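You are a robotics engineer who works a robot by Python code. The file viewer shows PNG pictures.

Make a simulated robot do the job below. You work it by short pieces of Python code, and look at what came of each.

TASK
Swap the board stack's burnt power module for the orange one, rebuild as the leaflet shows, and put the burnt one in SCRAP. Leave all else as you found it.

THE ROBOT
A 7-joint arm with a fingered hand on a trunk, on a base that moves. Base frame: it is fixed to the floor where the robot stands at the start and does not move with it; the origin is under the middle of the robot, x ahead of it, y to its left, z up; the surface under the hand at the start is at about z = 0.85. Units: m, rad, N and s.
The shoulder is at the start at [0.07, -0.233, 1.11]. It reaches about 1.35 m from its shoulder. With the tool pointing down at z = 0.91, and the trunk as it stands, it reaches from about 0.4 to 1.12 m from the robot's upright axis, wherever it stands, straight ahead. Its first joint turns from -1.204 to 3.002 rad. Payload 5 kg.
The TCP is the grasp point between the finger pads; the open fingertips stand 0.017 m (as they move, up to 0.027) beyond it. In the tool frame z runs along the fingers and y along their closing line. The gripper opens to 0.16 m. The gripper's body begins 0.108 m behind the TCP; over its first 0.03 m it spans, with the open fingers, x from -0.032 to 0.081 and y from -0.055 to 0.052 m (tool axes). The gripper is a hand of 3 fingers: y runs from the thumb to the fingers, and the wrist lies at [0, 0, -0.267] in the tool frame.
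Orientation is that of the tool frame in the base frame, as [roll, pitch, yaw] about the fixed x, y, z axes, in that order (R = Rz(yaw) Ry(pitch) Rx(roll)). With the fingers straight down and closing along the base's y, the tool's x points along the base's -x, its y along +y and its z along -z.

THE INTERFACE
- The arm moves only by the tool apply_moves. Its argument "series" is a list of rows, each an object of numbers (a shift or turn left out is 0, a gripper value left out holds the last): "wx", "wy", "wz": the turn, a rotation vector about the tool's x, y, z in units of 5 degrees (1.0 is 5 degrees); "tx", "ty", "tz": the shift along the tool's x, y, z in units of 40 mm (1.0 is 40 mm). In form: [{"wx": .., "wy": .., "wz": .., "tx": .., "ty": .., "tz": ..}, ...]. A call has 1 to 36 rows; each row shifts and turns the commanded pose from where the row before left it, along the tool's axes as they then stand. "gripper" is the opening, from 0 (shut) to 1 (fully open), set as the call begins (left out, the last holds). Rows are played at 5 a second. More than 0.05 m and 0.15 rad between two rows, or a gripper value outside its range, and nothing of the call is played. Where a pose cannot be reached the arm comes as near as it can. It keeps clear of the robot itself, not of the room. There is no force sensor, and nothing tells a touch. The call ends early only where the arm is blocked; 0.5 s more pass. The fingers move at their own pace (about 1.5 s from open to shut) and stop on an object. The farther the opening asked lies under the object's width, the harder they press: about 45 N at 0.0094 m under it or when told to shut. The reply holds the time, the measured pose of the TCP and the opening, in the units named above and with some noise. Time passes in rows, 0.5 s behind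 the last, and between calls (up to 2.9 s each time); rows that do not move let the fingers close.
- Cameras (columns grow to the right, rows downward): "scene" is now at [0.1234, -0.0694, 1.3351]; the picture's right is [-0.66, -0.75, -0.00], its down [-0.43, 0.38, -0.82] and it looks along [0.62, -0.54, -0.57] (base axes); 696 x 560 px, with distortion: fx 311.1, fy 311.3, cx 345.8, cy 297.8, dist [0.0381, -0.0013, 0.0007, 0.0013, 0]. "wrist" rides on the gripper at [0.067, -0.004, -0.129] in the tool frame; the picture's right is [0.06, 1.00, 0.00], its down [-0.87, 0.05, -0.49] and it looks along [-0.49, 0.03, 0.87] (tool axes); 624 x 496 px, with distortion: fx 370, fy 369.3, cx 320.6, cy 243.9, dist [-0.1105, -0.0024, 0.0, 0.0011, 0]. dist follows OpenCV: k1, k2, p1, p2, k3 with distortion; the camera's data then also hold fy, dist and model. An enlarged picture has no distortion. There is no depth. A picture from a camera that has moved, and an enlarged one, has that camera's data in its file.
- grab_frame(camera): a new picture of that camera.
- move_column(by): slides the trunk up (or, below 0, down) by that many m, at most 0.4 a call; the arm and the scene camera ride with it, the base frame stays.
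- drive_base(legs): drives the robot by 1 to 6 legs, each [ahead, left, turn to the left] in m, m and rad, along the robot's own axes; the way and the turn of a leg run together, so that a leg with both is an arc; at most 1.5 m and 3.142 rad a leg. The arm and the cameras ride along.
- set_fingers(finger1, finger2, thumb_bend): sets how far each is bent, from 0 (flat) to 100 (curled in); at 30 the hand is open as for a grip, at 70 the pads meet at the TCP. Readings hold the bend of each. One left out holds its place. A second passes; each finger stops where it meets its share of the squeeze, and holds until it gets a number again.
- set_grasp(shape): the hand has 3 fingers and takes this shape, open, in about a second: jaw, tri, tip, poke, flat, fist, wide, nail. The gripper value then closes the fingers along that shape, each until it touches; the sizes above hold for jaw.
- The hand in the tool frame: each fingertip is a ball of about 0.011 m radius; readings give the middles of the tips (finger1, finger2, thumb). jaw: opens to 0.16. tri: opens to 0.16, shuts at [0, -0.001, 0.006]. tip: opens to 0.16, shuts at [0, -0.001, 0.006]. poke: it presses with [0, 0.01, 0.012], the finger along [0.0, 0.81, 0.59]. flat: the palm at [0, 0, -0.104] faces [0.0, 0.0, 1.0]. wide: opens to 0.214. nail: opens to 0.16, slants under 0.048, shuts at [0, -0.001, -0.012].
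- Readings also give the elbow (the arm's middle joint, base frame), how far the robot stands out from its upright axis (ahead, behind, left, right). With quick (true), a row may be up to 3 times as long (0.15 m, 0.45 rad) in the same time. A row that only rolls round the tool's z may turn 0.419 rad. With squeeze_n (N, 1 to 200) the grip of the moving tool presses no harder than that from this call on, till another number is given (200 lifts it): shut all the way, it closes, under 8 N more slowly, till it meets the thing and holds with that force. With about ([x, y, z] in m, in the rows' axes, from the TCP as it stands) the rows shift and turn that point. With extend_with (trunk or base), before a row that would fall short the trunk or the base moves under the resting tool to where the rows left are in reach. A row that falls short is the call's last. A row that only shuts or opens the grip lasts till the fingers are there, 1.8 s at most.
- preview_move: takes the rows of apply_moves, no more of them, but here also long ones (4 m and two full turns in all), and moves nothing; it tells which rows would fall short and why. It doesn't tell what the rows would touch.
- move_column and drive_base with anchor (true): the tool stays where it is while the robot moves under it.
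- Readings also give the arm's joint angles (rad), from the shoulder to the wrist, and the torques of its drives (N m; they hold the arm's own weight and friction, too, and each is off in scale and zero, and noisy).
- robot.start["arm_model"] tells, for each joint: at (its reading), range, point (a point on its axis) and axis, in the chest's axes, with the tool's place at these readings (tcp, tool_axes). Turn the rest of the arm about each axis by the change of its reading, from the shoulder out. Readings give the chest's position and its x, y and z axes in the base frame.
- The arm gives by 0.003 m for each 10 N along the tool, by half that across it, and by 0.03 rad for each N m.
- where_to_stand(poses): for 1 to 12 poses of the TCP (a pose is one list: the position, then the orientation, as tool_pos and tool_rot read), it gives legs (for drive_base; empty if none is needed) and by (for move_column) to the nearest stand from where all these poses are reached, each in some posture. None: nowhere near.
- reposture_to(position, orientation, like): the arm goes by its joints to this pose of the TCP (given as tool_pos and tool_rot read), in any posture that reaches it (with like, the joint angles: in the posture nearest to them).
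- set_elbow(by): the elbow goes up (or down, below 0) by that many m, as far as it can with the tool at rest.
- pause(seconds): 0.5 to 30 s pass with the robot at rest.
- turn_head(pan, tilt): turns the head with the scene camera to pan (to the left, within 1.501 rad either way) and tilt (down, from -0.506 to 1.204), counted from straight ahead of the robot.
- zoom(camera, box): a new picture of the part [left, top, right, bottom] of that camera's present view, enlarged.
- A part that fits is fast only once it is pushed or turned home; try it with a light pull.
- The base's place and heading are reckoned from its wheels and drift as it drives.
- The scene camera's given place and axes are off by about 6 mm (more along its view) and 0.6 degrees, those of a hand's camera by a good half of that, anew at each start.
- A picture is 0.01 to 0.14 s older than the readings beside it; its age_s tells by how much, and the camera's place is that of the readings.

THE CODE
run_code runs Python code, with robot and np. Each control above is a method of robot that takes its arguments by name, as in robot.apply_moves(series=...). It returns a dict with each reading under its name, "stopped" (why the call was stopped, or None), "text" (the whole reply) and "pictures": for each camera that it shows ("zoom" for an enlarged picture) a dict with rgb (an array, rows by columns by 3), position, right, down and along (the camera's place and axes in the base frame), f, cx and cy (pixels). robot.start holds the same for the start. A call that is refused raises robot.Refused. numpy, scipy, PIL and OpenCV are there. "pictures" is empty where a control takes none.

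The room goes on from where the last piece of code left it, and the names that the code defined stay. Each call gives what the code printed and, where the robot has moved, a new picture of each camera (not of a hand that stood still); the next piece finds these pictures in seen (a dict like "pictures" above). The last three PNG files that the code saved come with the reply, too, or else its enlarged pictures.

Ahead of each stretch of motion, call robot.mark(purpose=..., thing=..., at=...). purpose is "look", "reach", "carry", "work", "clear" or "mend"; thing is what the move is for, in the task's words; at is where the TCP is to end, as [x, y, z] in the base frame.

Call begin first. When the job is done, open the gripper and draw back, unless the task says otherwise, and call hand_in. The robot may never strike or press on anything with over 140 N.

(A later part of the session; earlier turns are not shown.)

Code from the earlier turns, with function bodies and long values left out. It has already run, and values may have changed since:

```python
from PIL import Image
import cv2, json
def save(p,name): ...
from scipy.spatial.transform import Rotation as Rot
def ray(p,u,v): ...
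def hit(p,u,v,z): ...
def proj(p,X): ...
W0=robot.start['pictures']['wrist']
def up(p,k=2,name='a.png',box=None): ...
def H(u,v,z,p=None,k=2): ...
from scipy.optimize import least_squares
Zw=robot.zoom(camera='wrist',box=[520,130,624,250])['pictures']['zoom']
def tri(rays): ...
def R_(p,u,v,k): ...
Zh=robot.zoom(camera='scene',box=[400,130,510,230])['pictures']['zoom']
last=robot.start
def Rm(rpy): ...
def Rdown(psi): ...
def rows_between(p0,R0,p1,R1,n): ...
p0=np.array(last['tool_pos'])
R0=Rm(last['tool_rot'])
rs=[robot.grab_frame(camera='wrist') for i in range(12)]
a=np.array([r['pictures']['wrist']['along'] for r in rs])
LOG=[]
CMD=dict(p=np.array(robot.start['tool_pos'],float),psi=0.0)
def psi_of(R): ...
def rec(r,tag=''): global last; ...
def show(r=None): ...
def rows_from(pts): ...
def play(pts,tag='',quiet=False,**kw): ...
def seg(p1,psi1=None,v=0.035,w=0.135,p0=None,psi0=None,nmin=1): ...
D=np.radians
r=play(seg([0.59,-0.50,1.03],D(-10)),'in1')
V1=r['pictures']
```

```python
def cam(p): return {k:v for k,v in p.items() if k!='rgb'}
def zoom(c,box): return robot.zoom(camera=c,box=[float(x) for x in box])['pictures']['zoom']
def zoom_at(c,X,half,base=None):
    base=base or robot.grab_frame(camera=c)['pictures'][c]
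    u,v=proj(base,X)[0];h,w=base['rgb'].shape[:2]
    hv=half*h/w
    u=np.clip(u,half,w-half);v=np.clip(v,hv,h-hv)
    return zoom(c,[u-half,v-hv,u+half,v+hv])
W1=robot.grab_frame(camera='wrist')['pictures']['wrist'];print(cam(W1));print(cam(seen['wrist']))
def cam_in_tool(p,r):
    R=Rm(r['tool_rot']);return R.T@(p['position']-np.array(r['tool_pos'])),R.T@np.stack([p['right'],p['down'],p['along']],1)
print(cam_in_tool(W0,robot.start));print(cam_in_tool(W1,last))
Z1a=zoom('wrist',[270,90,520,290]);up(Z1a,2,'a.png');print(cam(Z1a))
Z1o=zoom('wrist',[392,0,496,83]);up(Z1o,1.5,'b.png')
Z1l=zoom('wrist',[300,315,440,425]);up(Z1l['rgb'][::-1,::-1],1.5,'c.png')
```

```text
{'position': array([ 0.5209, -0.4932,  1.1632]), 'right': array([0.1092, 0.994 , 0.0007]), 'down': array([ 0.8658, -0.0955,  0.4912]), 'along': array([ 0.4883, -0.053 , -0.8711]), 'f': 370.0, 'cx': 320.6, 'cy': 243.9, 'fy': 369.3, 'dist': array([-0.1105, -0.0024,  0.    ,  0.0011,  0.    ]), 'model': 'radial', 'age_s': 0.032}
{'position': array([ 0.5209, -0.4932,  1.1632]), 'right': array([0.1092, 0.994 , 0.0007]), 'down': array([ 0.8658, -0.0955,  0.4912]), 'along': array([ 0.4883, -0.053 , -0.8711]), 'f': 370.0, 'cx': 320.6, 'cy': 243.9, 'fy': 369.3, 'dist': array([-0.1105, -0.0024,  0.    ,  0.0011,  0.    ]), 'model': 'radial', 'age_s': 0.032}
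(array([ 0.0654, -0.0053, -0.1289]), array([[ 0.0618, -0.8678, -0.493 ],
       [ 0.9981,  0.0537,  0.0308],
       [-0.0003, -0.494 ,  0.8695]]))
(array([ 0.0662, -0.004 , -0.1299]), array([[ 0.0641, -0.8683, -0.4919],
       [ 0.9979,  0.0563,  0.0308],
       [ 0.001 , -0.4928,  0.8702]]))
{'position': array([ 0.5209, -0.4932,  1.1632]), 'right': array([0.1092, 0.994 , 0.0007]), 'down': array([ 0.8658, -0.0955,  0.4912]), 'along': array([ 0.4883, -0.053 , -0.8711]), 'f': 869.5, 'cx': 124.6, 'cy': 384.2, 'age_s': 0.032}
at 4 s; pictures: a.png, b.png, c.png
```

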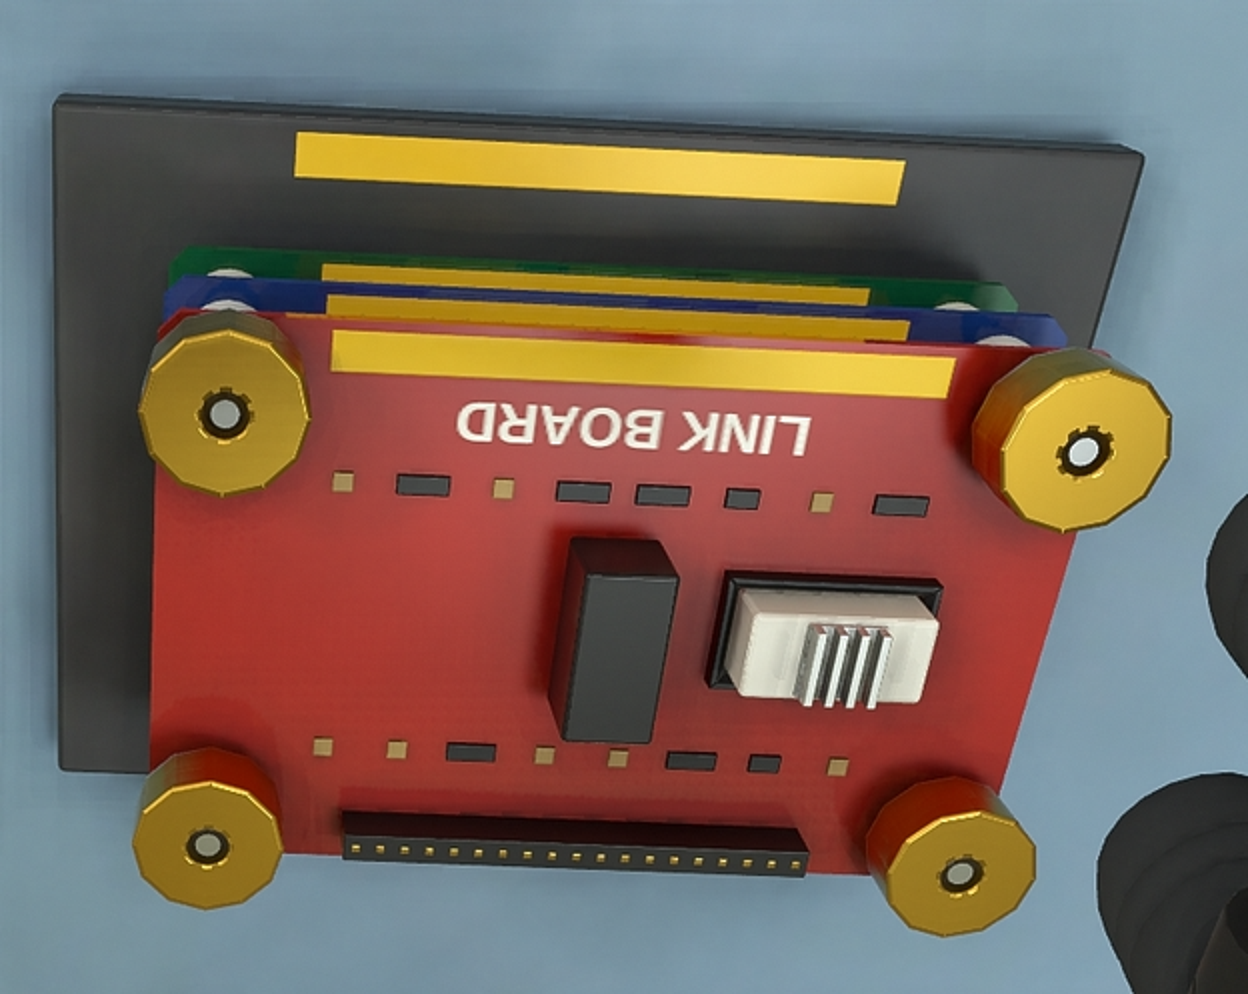

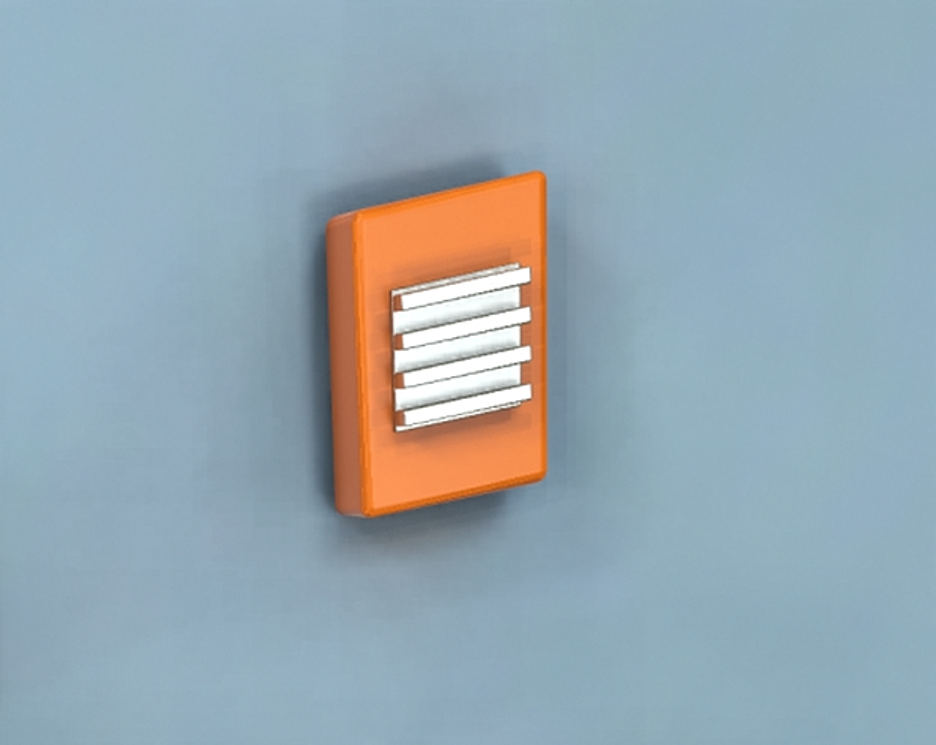

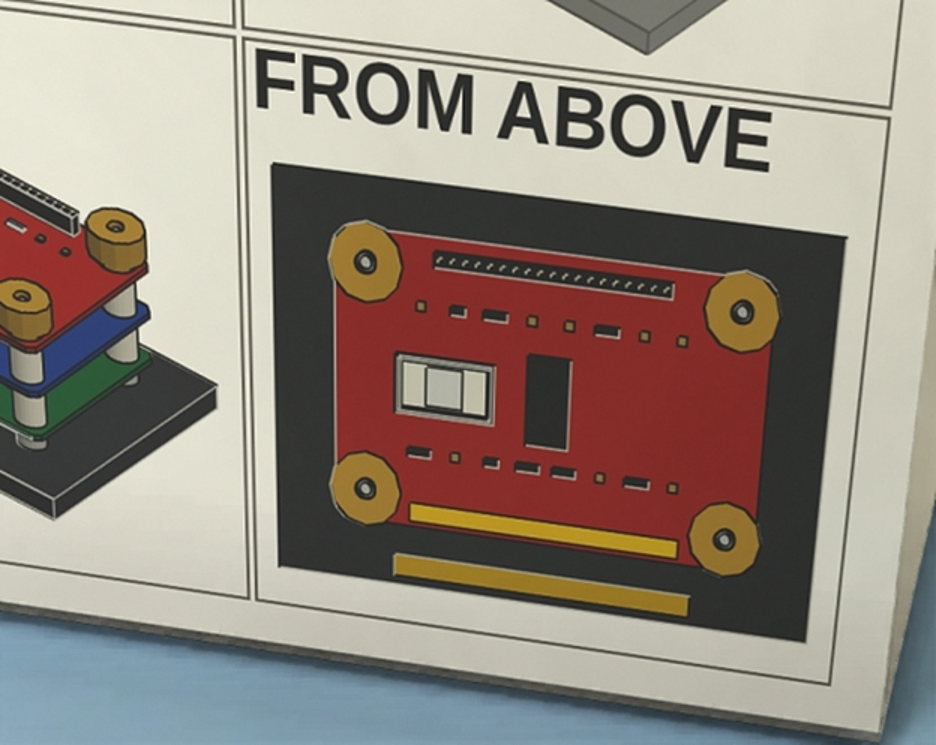

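```python
def Rc(p):
    R=np.stack([p['right'],p['down'],p['along']],1).astype(float)
    U,_,Vt=np.linalg.svd(R);return U@Vt
DELTA={'wrist':np.zeros(6),'scene':np.zeros(6)}
def fix(p,c='wrist',d=None):
    d=DELTA[c] if d is None else d
    R=Rc(p);q=dict(p);q['position']=np.array(p['position'])+R@d[:3]
    R2=R@Rot.from_rotvec(d[3:]).as_matrix();q['right'],q['down'],q['along']=R2.T
    return q
def ortho(p,X,half=0.006,res=0.00005,ang=0.0,halfv=None):
    halfv=halfv or half
    n=int(round(half/res));m=int(round(halfv/res))
    a,b=np.meshgrid(np.arange(-n,n+1)*res,np.arange(-m,m+1)*res)
    eu=np.array([np.cos(ang),np.sin(ang),0]);ev=np.array([-np.sin(ang),np.cos(ang),0])
    G=np.array(X)+a[...,None]*eu-b[...,None]*ev
    uv=proj(p,G.reshape(-1,3)).reshape(a.shape+(2,)).astype(np.float32)
    return cv2.remap(p['rgb'],uv[...,0],uv[...,1],cv2.INTER_CUBIC),G
ANG=D(-98.6)
PT={}
for k,uv in dict(FR=(226,413),FL=(1084,451),BR=(207,845),BL=(959,873)).items():
    PT['p'+k]=H(*uv,0.925,Z1a)
for k,uv in dict(s1=(298,131),s2=(906,161),s3=(898,206),s4=(294,176)).items(): PT[k]=H(*uv,0.861,Z1a)
for k,uv in dict(r1=(333,329),r2=(955,358),r3=(947,399),r4=(331,370)).items(): PT[k]=H(*uv,0.913,Z1a)
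for k,v in PT.items(): print(k,v)
def find_disc(z,X,rad=0.0016):
    im,G=ortho(z,X,0.004,ang=ANG)
    g=im.astype(float).min(2)
    c=g.shape[0]//2
    gs=cv2.GaussianBlur(g,(0,0),12);
    sub=gs[c-50:c+51,c-50:c+51];i,j=np.unravel_index(sub.argmax(),sub.shape);i+=c-50;j+=c-50
    th=(g[i-4:i+5,j-4:j+5].mean()+np.percentile(g,3))/2
    n,lab=cv2.connectedComponents((g>th).astype(np.uint8))
    m=lab==lab[i,j]
    vis=im.copy();cs,_=cv2.findContours(m.astype(np.uint8),cv2.RETR_EXTERNAL,cv2.CHAIN_APPROX_NONE);cv2.drawContours(vis,cs,-1,(255,0,0),1)
    return G[m].mean(0),np.sqrt(m.sum()/np.pi)*0.05,vis
def find_corner(z,X,half=0.004):
    im,G=ortho(z,X,half,ang=ANG)
    f=im.astype(np.float32);g=f[...,1]-0.6*f[...,2]
    g=cv2.GaussianBlur(g,(0,0),1.5)
    th=(np.percentile(g,95)+np.percentile(g,30))/2
    m=(g>th).astype(np.uint8)
    n,lab,st,ce=cv2.connectedComponentsWithStats(m);c=g.shape[0]//2
    ids=[i for i in range(1,n) if st[i,4]>400]
    b=min(ids,key=lambda i:np.min(np.hypot(*(np.argwhere(lab==i)-c).T)))
    m=lab==b
    sx=np.sign(ce[b,0]-c);sy=np.sign(ce[b,1]-c)
    ys,xs=np.nonzero(m);k=np.argmin(sx*xs+sy*ys);x0,y0=xs[k],ys[k]
    A=[];B=[]
    for d in range(12,50):
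        y=int(y0+sy*d);x=int(x0+sx*d)
        if 0<=y<m.shape[0] and m[y].any(): xx=np.nonzero(m[y])[0];A.append((y,(xx.min()-.5) if sx>0 else (xx.max()+.5)))
        if 0<=x<m.shape[1] and m[:,x].any(): yy=np.nonzero(m[:,x])[0];B.append((x,(yy.min()-.5) if sy>0 else (yy.max()+.5)))
    a=np.polyfit(*np.array(A).T,1);b=np.polyfit(*np.array(B).T,1)
    y=(b[0]*a[1]+b[1])/(1-a[0]*b[0]);x=a[0]*y+a[1]
    P=G[0,0]+(G[0,1]-G[0,0])*x+(G[1,0]-G[0,0])*y
    vis=im.copy();cv2.drawMarker(vis,(int(round(x)),int(round(y))),(0,0,255),cv2.MARKER_CROSS,15,1)
    return P,0,vis
OBS=[]
def observe(keys,view,c='wrist',add=True,name='a.png',guess=None):
    base=robot.grab_frame(camera=c)['pictures'][c];vs=[];out={}
    for k in keys:
        X=(guess or PT)[k]
        try:
            u,v=proj(fix(base,c),X)[0]
            if not(5<u<base['rgb'].shape[1]-5 and 5<v<base['rgb'].shape[0]-5): print(k,'out');continue
            z0=zoom_at(c,X,52 if c=='wrist' else 58,fix(base,c));z=fix(z0,c)
            P,s,vis=(find_disc if k[0]=='p' else find_corner)(z,X)
        except Exception as e:
            print(k,'fail',e);continue
        u,v=proj(z,P)[0]
        o=dict(k=k,view=view,c=c,cam=cam(z0),xy=np.array([(u-z['cx'])/z['f'],(v-z['cy'])/z['f']]),P=P)
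        out[k]=o
        if add: OBS.append(o)
        cv2.putText(vis,k,(2,14),0,0.5,(255,255,255),1);vs.append(vis)
        print(k,P,(P-X)*1000,round(s,2))
    while len(vs)%4: vs.append(np.zeros_like(vs[0]))
    up(np.vstack([np.hstack(vs[i:i+4]) for i in range(0,len(vs),4)]),1.5,name)
    return out
o=observe(list(PT),1)
```

```text
pFR [ 0.5968 -0.5047  0.925 ]
pFL [ 0.6157 -0.3838  0.925 ]
pBR [ 0.6677 -0.5161  0.925 ]
pBL [ 0.6864 -0.395   0.925 ]
s1 [ 0.5708 -0.4904  0.861 ]
s2 [ 0.5867 -0.3901  0.861 ]
s3 [ 0.5939 -0.3909  0.861 ]
s4 [ 0.5779 -0.4918  0.861 ]
r1 [ 0.5899 -0.4885  0.913 ]
r2 [ 0.6041 -0.3987  0.913 ]
r3 [ 0.6102 -0.3993  0.913 ]
r4 [ 0.5959 -0.4893  0.913 ]
pFR [ 0.5969 -0.5049  0.925 ] [ 0.1456 -0.1742  0.    ] 2.04
pFL [ 0.6158 -0.3838  0.925 ] [ 0.0857 -0.0732  0.    ] 2.05
pBR [ 0.6676 -0.516   0.925 ] [-0.0452  0.1014  0.    ] 2.05
pBL [ 0.6865 -0.3948  0.925 ] [0.0444 0.2188 0.    ] 2.05
s1 [ 0.571  -0.4906  0.861 ] [ 0.1963 -0.2067  0.    ] 0
s2 [ 0.5866 -0.3902  0.861 ] [-0.0359 -0.0704  0.    ] 0
s3 [ 0.5937 -0.3913  0.861 ] [-0.2215 -0.3963  0.    ] 0
s4 [ 0.578  -0.4917  0.861 ] [0.1348 0.0555 0.    ] 0
r1 [ 0.59   -0.4884  0.913 ] [0.0476 0.0687 0.    ] 0
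r2 [ 0.604  -0.3985  0.913 ] [-0.0382  0.2488  0.    ] 0
r3 [ 0.6101 -0.3995  0.913 ] [-0.0664 -0.1672  0.    ] 0
r4 [ 0.5961 -0.4894  0.913 ] [ 0.1717 -0.0838  0.    ] 0
at 4 s; pictures: a.png
```

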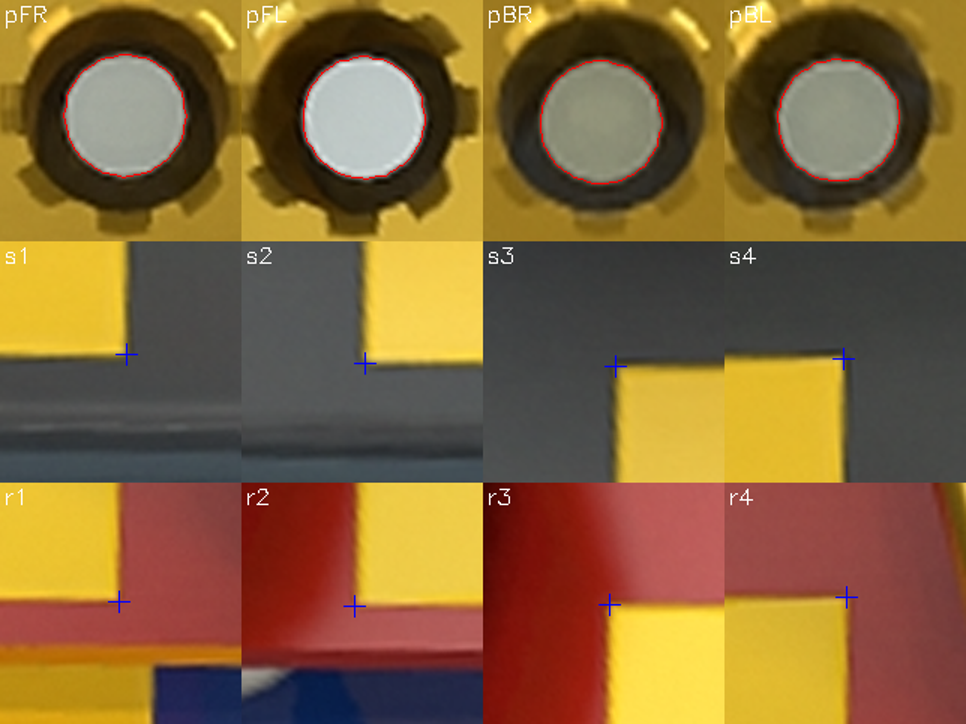

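```python
for k,uv in dict(pFR=(854,514),s1=(702,222),s4=(678,262)).items():
    X=H(*uv,PT[k][2],Zw,1.5)
    P,s,vis=(find_disc if k[0]=='p' else find_corner)(Zw,X)
    u,v=proj(Zw,P)[0];print(k,P,X,s)
    OBS.append(dict(k=k,view=0,c='wrist',cam=cam(Zw),xy=np.array([(u-Zw['cx'])/Zw['f'],(v-Zw['cy'])/Zw['f']]),P=P))
MOUNT=[cam_in_tool(W0,robot.start),cam_in_tool(W1,last)]
def snap():
    p=robot.grab_frame(camera='wrist')['pictures']['wrist'];MOUNT.append(cam_in_tool(p,last));LOG[-1]['wcam']=cam(p);return p
def mount():
    t=np.mean([m[0] for m in MOUNT],0);U,_,Vt=np.linalg.svd(np.mean([m[1] for m in MOUNT],0));return t,U@Vt
def tool_from_cam(p):
    t,Rm_=mount();R=Rc(p)@Rm_.T;return np.array(p['position'])-R@t,R
r=play(seg([0.599,-0.505,0.992],D(-65)),'in2',gripper=0.5)
W2=snap();print(MOUNT[-1][0],tool_from_cam(W2)[0])
o=observe(list(PT),2)
```

```text
pFR [ 0.5997 -0.5002  0.925 ] [ 0.5998 -0.5001  0.925 ] 2.0698915594865888
s1 [ 0.5737 -0.4873  0.861 ] [ 0.5739 -0.4872  0.861 ] 0
s4 [ 0.5808 -0.4883  0.861 ] [ 0.5808 -0.488   0.861 ] 0
t 5.9 stop None cmd [ 0.599 -0.505  0.992] -65.0 err mm [-0.5  0.3  1.5] rot err [0.0043 0.0003 0.0019] w 0.081
   j [-0.271, 2.238, 0.328, 2.046, -1.234, 0.552, 1.906] tq [25.87, 27.84, 12.15, -6.45, 0.19, -0.17, -0.03] tips [[0.0156, 0.0501, 0.0078], [-0.0147, 0.0501, 0.0059], [-0.0006, -0.0536, 0.0048]] chest z 1.1092
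[ 0.0668 -0.0043 -0.1279] [ 0.5983 -0.5038  0.9924]
pFR [ 0.5956 -0.5039  0.925 ] [-1.1972  0.8418  0.    ] 2.03
pFL out
pBR [ 0.6661 -0.515   0.925 ] [-1.5644  1.0917  0.    ] 2.05
pBL [ 0.6854 -0.394   0.925 ] [-1.0115  1.084   0.    ] 2.04
s1 [ 0.5699 -0.4891  0.861 ] [-0.9936  1.2881  0.    ] 0
s2 out
s3 out
s4 [ 0.5769 -0.4903  0.861 ] [-1.0183  1.4589  0.    ] 0
r1 [ 0.589  -0.4869  0.913 ] [-0.8797  1.5743  0.    ] 0
r2 out
r3 out
r4 [ 0.5951 -0.4878  0.913 ] [-0.7659  1.4559  0.    ] 0
at 6 s; pictures: scene, wrist, a.png
```

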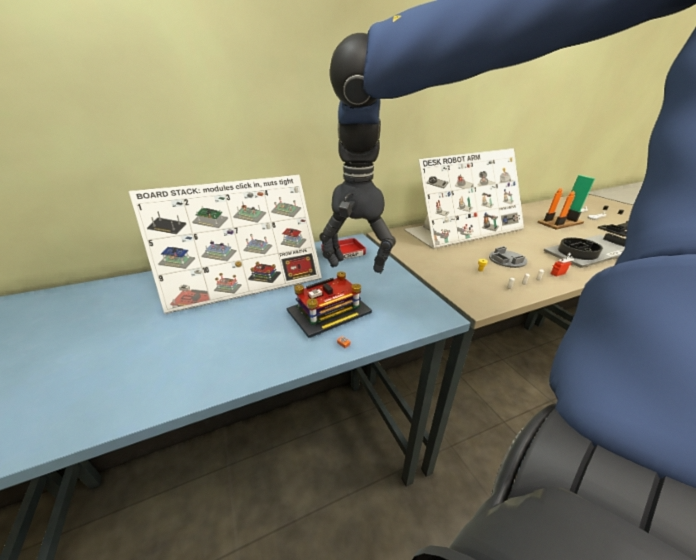

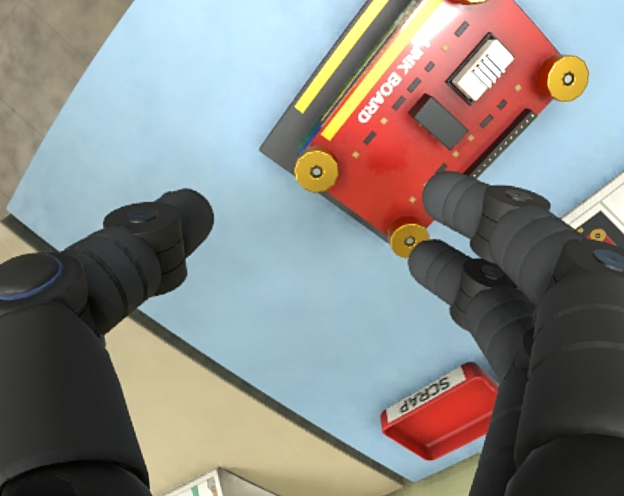

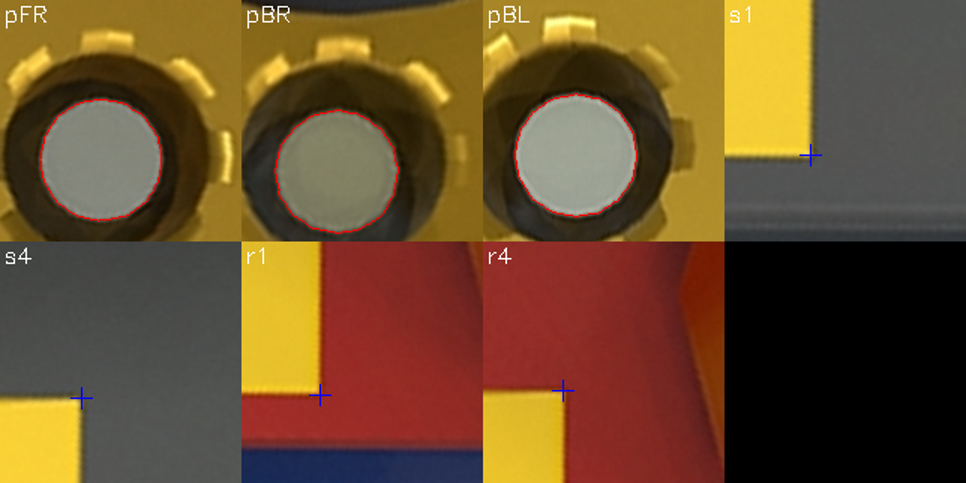

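```python
r=play(seg([0.598,-0.504,0.955],D(-120)),'in3',gripper=0.27)
W3=snap();print(MOUNT[-1][0],tool_from_cam(W3)[0])
o=observe(list(PT),3)
up(zoom('scene',[300,215,400,305]),1.5,'b.png')
```

```text
t 7.9 stop None cmd [ 0.598 -0.504  0.955] -120.0 err mm [ 0.7 -0.5  1. ] rot err [ 0.0001  0.0041 -0.0012] w 0.0429
   j [-0.321, 2.21, 0.33, 2.066, -1.211, 0.49, 2.892] tq [25.75, 27.84, 13.26, -5.53, 0.11, -0.26, 0.04] tips [[0.015, 0.0326, 0.0063], [-0.0151, 0.0321, 0.0055], [0.0003, -0.0324, 0.0045]] chest z 1.1095
[ 0.0672 -0.0051 -0.1286] [ 0.5988 -0.5034  0.9557]
pFR [ 0.5951 -0.5023  0.925 ] [-1.6939  2.4521  0.    ] 2.02
pFL out
pBR [ 0.6663 -0.5135  0.925 ] [-1.3721  2.5997  0.    ] 1.98
pBL out
s1 [ 0.5697 -0.4872  0.861 ] [-1.0975  3.2759  0.    ] 0
s2 out
s3 out
numpy/lib/_polynomial_impl.py:674: RuntimeWarning: invalid value encountered in divide
  lhs /= scale
s4 fail SVD did not converge in Linear Least Squares
r1 [ 0.5868 -0.4921  0.913 ] [-3.1518 -3.5941  0.    ] 0
r2 out
r3 out
r4 [ 0.5952 -0.4905  0.913 ] [-0.6455 -1.2444  0.    ] 0
at 8 s; pictures: scene, wrist, a.png, b.png
```

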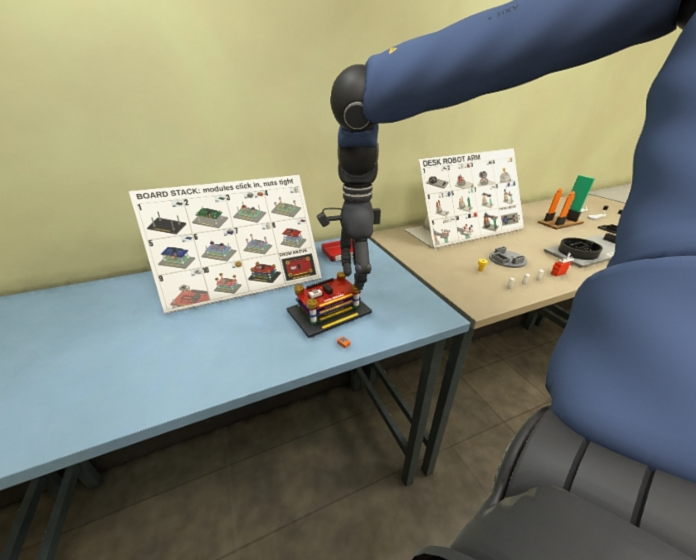

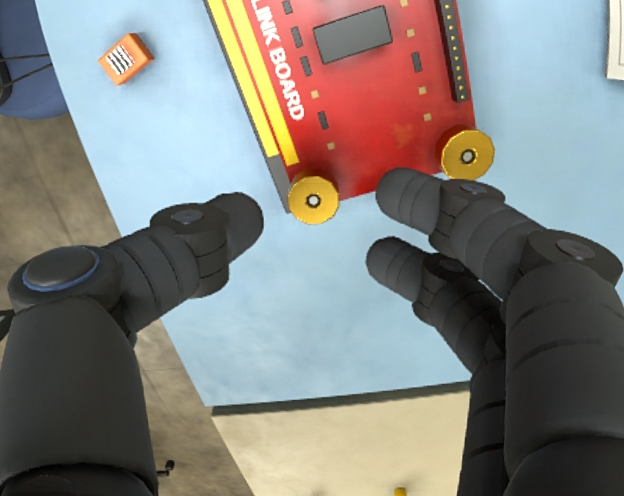

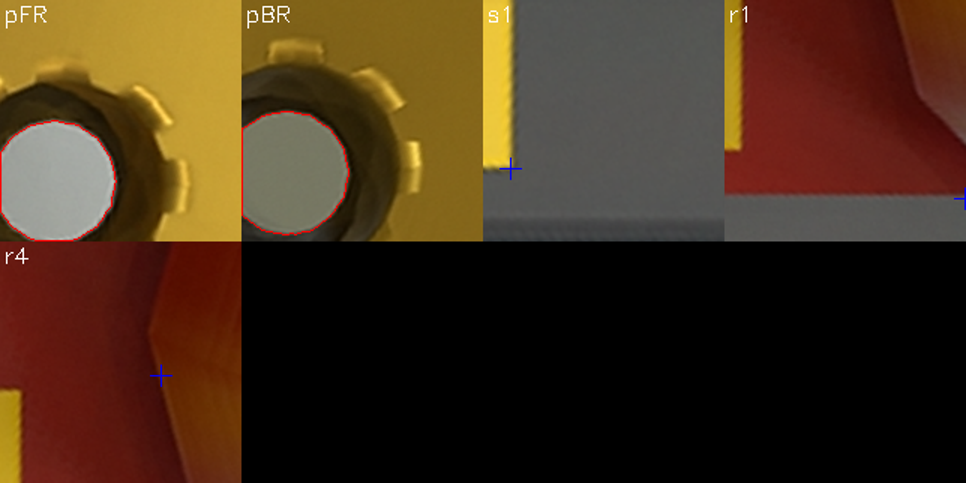

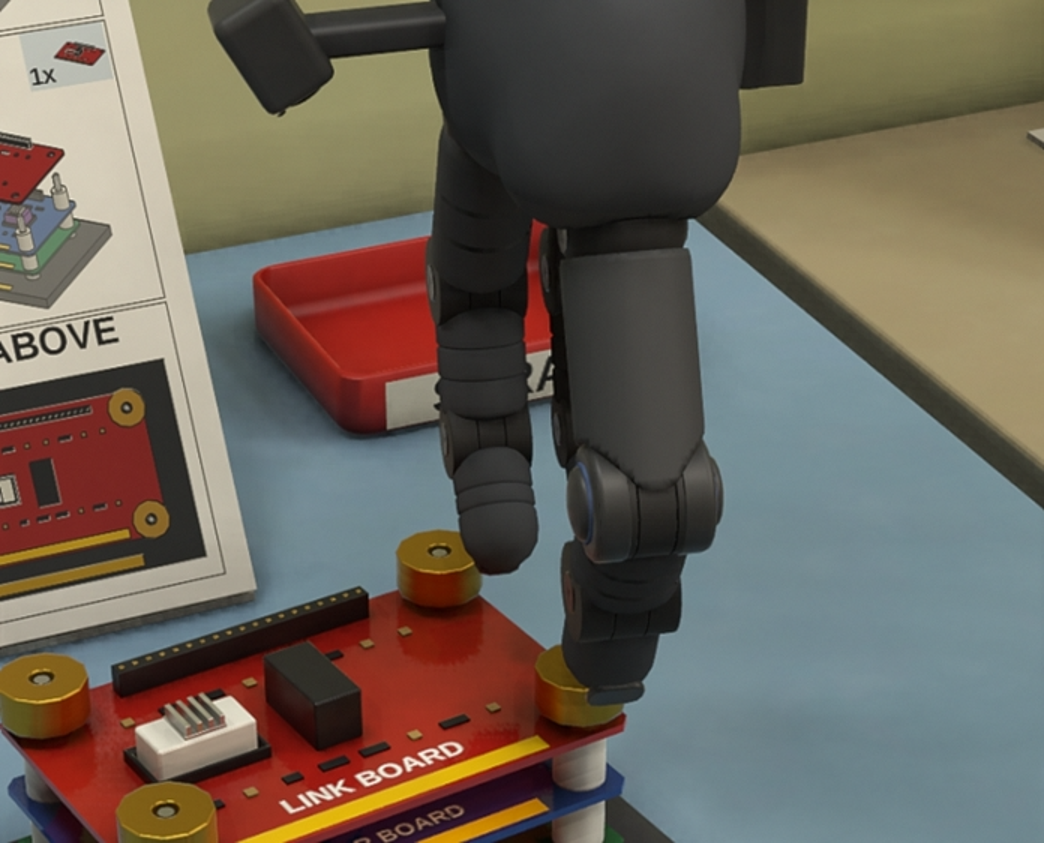

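```python
OBS[:]=[o for o in OBS if o['view']!=3]
g={k:v+np.array([-0.0013,0.003,0]) for k,v in PT.items()}
o=observe(['pFR','pBR','s1','r1','r4'],3,guess=g)
def bundle(obs,viewnoise=0.00005,rotnoise=0.0001,verbose=True,tie=True):
    keys=sorted({o['k'] for o in obs});views=sorted({o['view'] for o in obs})
    def unpack(x):
        d=x[:6];P={k:x[6+3*i:9+3*i] for i,k in enumerate(keys)};n=6+3*len(keys)
        V={v:x[n+6*i:n+6*i+6] for i,v in enumerate(views)};return d,P,V
    def res(x):
        d,P,V=unpack(x);out=[]
        for o in obs:
            q=fix(fix(o['cam'],d=V[o['view']]),d=d);X=P[o['k']]-q['position']
            c=np.array([X@q['right'],X@q['down'],X@q['along']])
            out+=list((c[:2]/c[2]-o['xy'])*c[2]/0.00006)
        out+=list(d[:3]/0.003)+list(d[3:]/0.006)
        for v in views: out+=list(V[v][:3]/viewnoise)+list(V[v][3:]/rotnoise)
        for grp in ['p','s','r']:
            zs=[P[k][2] for k in keys if k[0]==grp]
            out+=[(z-np.mean(zs))/0.0001 for z in zs]
        return np.array(out)
    x0=np.concatenate([DELTA['wrist']]+[PT[k] for k in keys]+[np.zeros(6)]*len(views))
    s=least_squares(res,x0,x_scale=0.001);d,P,V=unpack(s.x)
    sd=np.sqrt(np.diag(np.linalg.inv(s.jac.T@s.jac)))
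    if verbose:
        print('cost',s.cost,'n',len(obs),'delta',d*1000,'sd',sd[:6]*1000)
        for i,k in enumerate(keys): print(k,P[k],sd[6+3*i:9+3*i]*1000)
        for v in views: print(v,V[v]*1000)
    return d,P,V
d,P,V=bundle(OBS)
d2,P2,V2=bundle(OBS,0.0005,0.0015)
for Q in (P,P2): print(np.linalg.norm(Q['pFR']-Q['pFL']),np.linalg.norm(Q['pFR']-Q['pBR']),np.linalg.norm(Q['s1']-Q['s2']),np.linalg.norm(Q['r1']-Q['r2']))
```

```text
pFR [ 0.5951 -0.5022  0.925 ] [-0.3623 -0.4658  0.    ] 2.05
pBR [ 0.6663 -0.5133  0.925 ] [-0.0437 -0.2356  0.    ] 2.08
s1 [ 0.5698 -0.4872  0.861 ] [0.2142 0.2457 0.    ] 0
r1 [ 0.5894 -0.4849  0.913 ] [0.8178 0.559  0.    ] 0
r4 [ 0.5954 -0.4858  0.913 ] [0.8523 0.4526 0.    ] 0
cost 41.45070831876333 n 27 delta [ 1.6313  0.6287  2.1803  1.0433  2.8496 -6.0728] sd [0.1419 1.4646 2.5577 0.8091 0.5287 0.404 ]
pBL [ 0.6842 -0.3946  0.9279] [0.1395 0.1207 2.9455]
pBR [ 0.6664 -0.5132  0.9278] [0.1143 0.0798 2.9438]
pFL [ 0.6149 -0.384   0.9279] [0.1139 0.1345 2.9451]
pFR [ 0.5972 -0.5028  0.9278] [0.0655 0.0726 2.9419]
r1 [ 0.5909 -0.4867  0.9136] [0.0719 0.0675 2.9455]
r2 [ 0.6042 -0.3975  0.9136] [0.1109 0.1346 2.9474]
r3 [ 0.6102 -0.3985  0.9136] [0.1137 0.134  2.9474]
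r4 [ 0.5969 -0.4876  0.9136] [0.0726 0.0672 2.9455]
s1 [ 0.5719 -0.4889  0.8633] [0.0817 0.0705 2.9443]
s2 [ 0.5866 -0.3899  0.8634] [0.1082 0.1174 2.9469]
s3 [ 0.5936 -0.3909  0.8634] [0.1087 0.116  2.9469]
s4 [ 0.5788 -0.49    0.8634] [0.0855 0.0756 2.9451]
0 [-0.0138 -0.0098  0.0096  0.0086 -0.0322 -0.0167]
1 [-0.0036  0.0387  0.0865 -0.0343 -0.0303  0.0911]
2 [-0.0301 -0.0767 -0.1302  0.0712  0.0192 -0.0892]
3 [ 0.048   0.048   0.0348 -0.0452  0.0441  0.0132]
cost 5.200706211001612 n 27 delta [ 1.2875  0.8312  0.5222 -0.1913  3.6827 -4.2711] sd [0.5515 1.5871 2.6285 1.7311 1.8565 2.7027]
pBL [ 0.6848 -0.394   0.9288] [0.8299 0.7844 3.1539]
pBR [ 0.6667 -0.5133  0.9288] [0.5292 0.4753 3.1541]
pFL [ 0.6152 -0.3835  0.9288] [0.6981 0.8494 3.1538]
pFR [ 0.5972 -0.5027  0.9288] [0.4575 0.4725 3.15  ]
r1 [ 0.5909 -0.4865  0.9146] [0.4833 0.5135 3.1664]
r2 [ 0.6045 -0.3971  0.9146] [0.6562 0.8046 3.1682]
r3 [ 0.6105 -0.3981  0.9146] [0.6595 0.7959 3.1682]
r4 [ 0.5969 -0.4874  0.9147] [0.4794 0.5066 3.1665]
s1 [ 0.5719 -0.4887  0.8643] [0.5207 0.5605 3.2373]
s2 [ 0.5869 -0.3893  0.8643] [0.6855 0.8803 3.2394]
s3 [ 0.5938 -0.3904  0.8643] [0.685  0.8691 3.2394]
s4 [ 0.5788 -0.4898  0.8643] [0.5127 0.5517 3.2374]
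0 [-0.0978 -0.2908  0.2211  0.3853 -0.7801 -0.52  ]
1 [0.0571 0.2018 0.2832 0.3097 0.2273 0.912 ]
2 [-0.0021 -0.0293 -0.6368 -0.6285  0.4833 -0.9667]
3 [ 0.0778  0.1411  0.1468 -0.0785  0.2997  0.3077]
0.12012828637434805 0.06996237367231394 0.10010269633859036 0.09020108842233335
0.12055001744435435 0.07029297975335538 0.10050009699989487 0.09048532568792043
at 8 s; pictures: a.png
```

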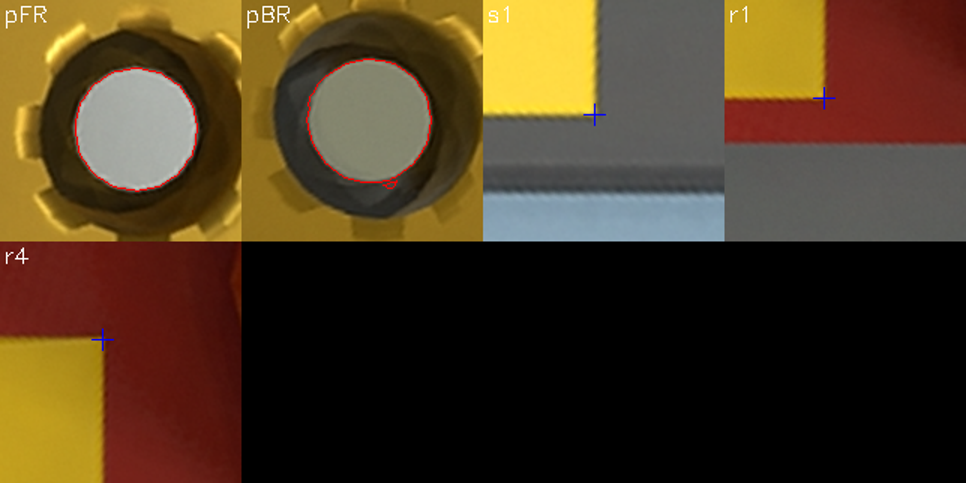

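```python
DELTA['wrist']=d.copy();PT.update(P)
def sphere_outline(p,C,r,n=90):
    o=p['position'];a=C-o;L=np.linalg.norm(a);a/=L
    e1=np.cross(a,[1,0,0]);e1/=np.linalg.norm(e1);e2=np.cross(a,e1)
    rr=r*np.sqrt(1-(r/L)**2);cc=C-a*r*r/L;t=np.linspace(0,2*np.pi,n)
    return proj(p,cc+rr*(np.cos(t)[:,None]*e1+np.sin(t)[:,None]*e2))
def draw(im,uv,col=(0,255,0),k=1,closed=True):
    cv2.polylines(im,[np.round(((np.asarray(uv)+.5)*k-.5)*16).astype(np.int32)],closed,col,1,cv2.LINE_AA,4)
def big(p,k=2): return cv2.resize(p['rgb'],None,fx=k,fy=k,interpolation=cv2.INTER_CUBIC)
Zf=zoom('wrist',[210,130,460,330]);zf=fix(Zf)
tp,tR=tool_from_cam(W3)
im=big(Zf)
for t in last['fingertips']:
    draw(im,sphere_outline(zf,tp+tR@np.array(t),0.011),k=2)
Image.fromarray(im).save('a.png')
tp1,tR1=tool_from_cam(W1);w1=fix(W1);im=big(W1,4)
for t in LOG[1]['r']['fingertips']:
    draw(im,sphere_outline(w1,tp1+tR1@np.array(t),0.011),k=4)
Image.fromarray(np.hstack([im[640:1240,150:650],im[640:1240,1900:2400]])).save('b.png')
```

```text
at 8 s; pictures: a.png, b.png
```

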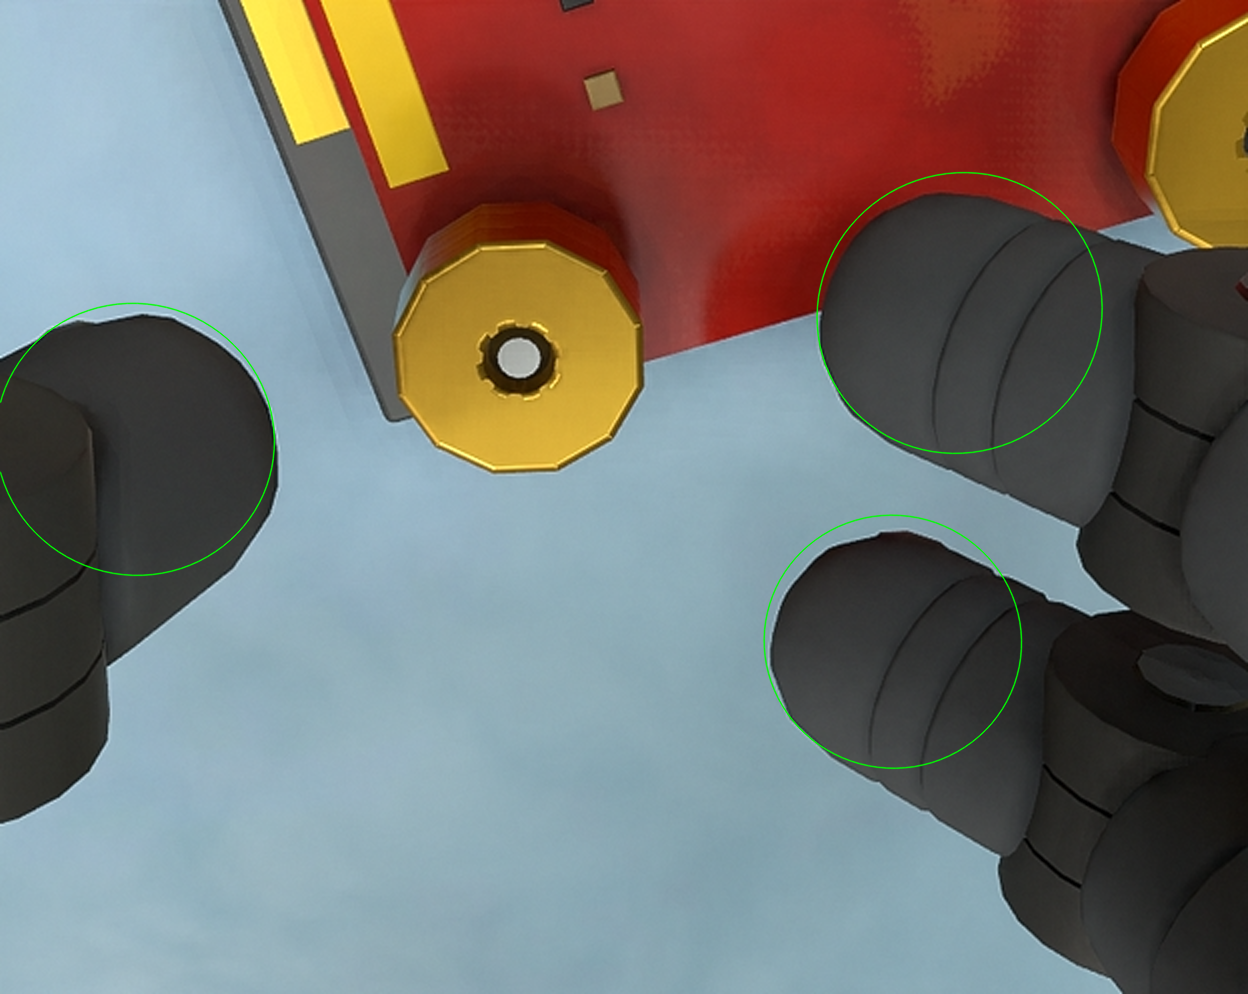

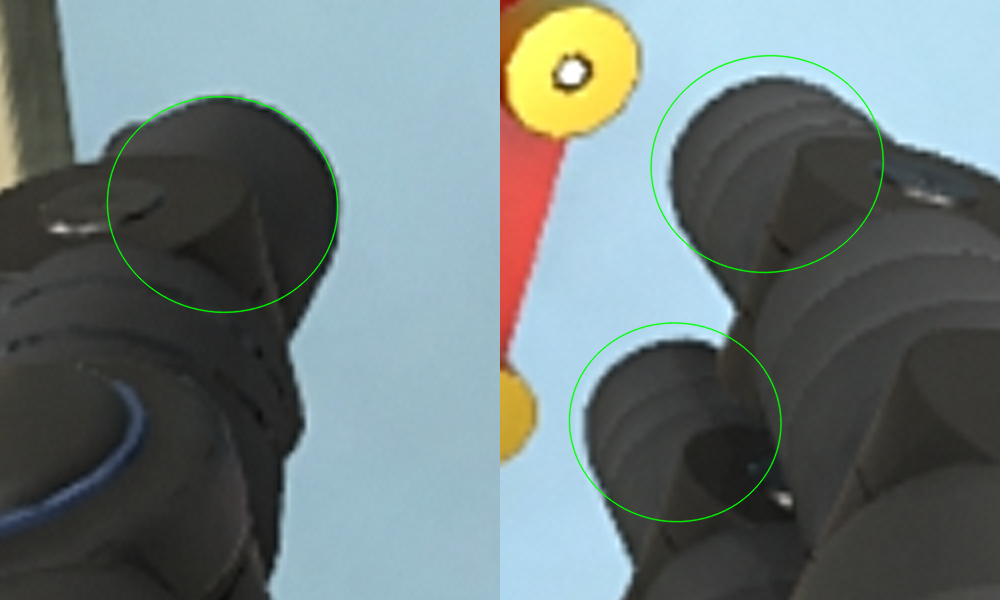

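```python
from scipy.ndimage import map_coordinates
def edge_pts(p,C,r,angs,k=1):
    # radial search for the dark finger's edge
    c=proj(p,C)[0];ol=sphere_outline(p,C,r);rp=np.linalg.norm(ol-c,axis=1).mean()
    g=p['rgb'].astype(float).max(2);out=[]
    for a in np.radians(angs):
        s=np.linspace(0.7*rp,1.25*rp,120);xs=c[0]+s*np.cos(a);ys=c[1]-s*np.sin(a)
        v=map_coordinates(g,[ys,xs],order=1);th=(v[:10].mean()+v[-10:].mean())/2
        if v[-10:].mean()-v[:10].mean()<40: continue
        i=np.argmax(v>th);out.append((xs[i],ys[i]))
    return np.array(out)
data=[]
views=[(W0,W0,[[0.015,0.0904,0.006],[-0.015,0.0904,0.006],[0,-0.0918,0.005]],[(80,200),(90,190),(-10,110)]),
       (W2,W2,[[0.015,0.0505,0.006],[-0.015,0.0505,0.006],[0,-0.0525,0.005]],[(85,130),(100,230),(-20,100)]),
       (Zf,W3,[[0.015,0.0323,0.006],[-0.015,0.0323,0.006],[0,-0.0325,0.005]],[(85,235),(85,235),(-25,95)])]
for p,b,tips,ar in views:
    q=fix(p);tp,tR=tool_from_cam(b)
    for i,(t,a) in enumerate(zip(tips,ar)):
        e=edge_pts(q,tp+tR@np.array(t),0.0108,np.arange(a[0],a[1],5))
        rays=[ray(q,*x) for x in e];o=tR.T@(rays[0][0]-tp);ds=np.array([tR.T@x[1] for x in rays])
        data.append((i,np.array(t),o,ds))
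def res(x,freex):
    out=[]
    for i,t,o,ds in data:
        C=t+np.array([x[3] if freex else 0,x[4],x[0]])-o
        out+=list(np.linalg.norm(np.cross(ds,C),axis=1)-(x[2] if i==2 else x[1]))
    return np.array(out+[x[3]*0.01])*1000
for fx in (0,1):
    s=least_squares(res,[0,0.0105,0.011,0,0],args=(fx,),x_scale=0.001,loss='soft_l1',f_scale=0.2);print(s.x*1000,np.std(s.fun))
print(mount())
zn=fix(zoom_at('wrist',PT['pFR'],52,fix(W3)))
for z in [0.9265,0.9275,0.9285,0.9295]:
    pass
im,G=ortho(zn,PT['pFR'],0.016,0.00004,ANG);Image.fromarray(im).save('a.png')
up(zoom('scene',[285,272,343,330]),2,'b.png')
```

```text
[-1.8917 10.5999 11.4956  0.     -0.1678] 0.4013029930806909
[-1.4206 10.5369 11.4648 -0.3156 -0.1261] 0.39759481315084083
(array([ 0.0664, -0.0047, -0.1288]), array([[ 0.0624, -0.8688, -0.4911],
       [ 0.998 ,  0.0545,  0.0304],
       [ 0.0004, -0.4921,  0.8706]]))
at 8 s; pictures: a.png, b.png
```

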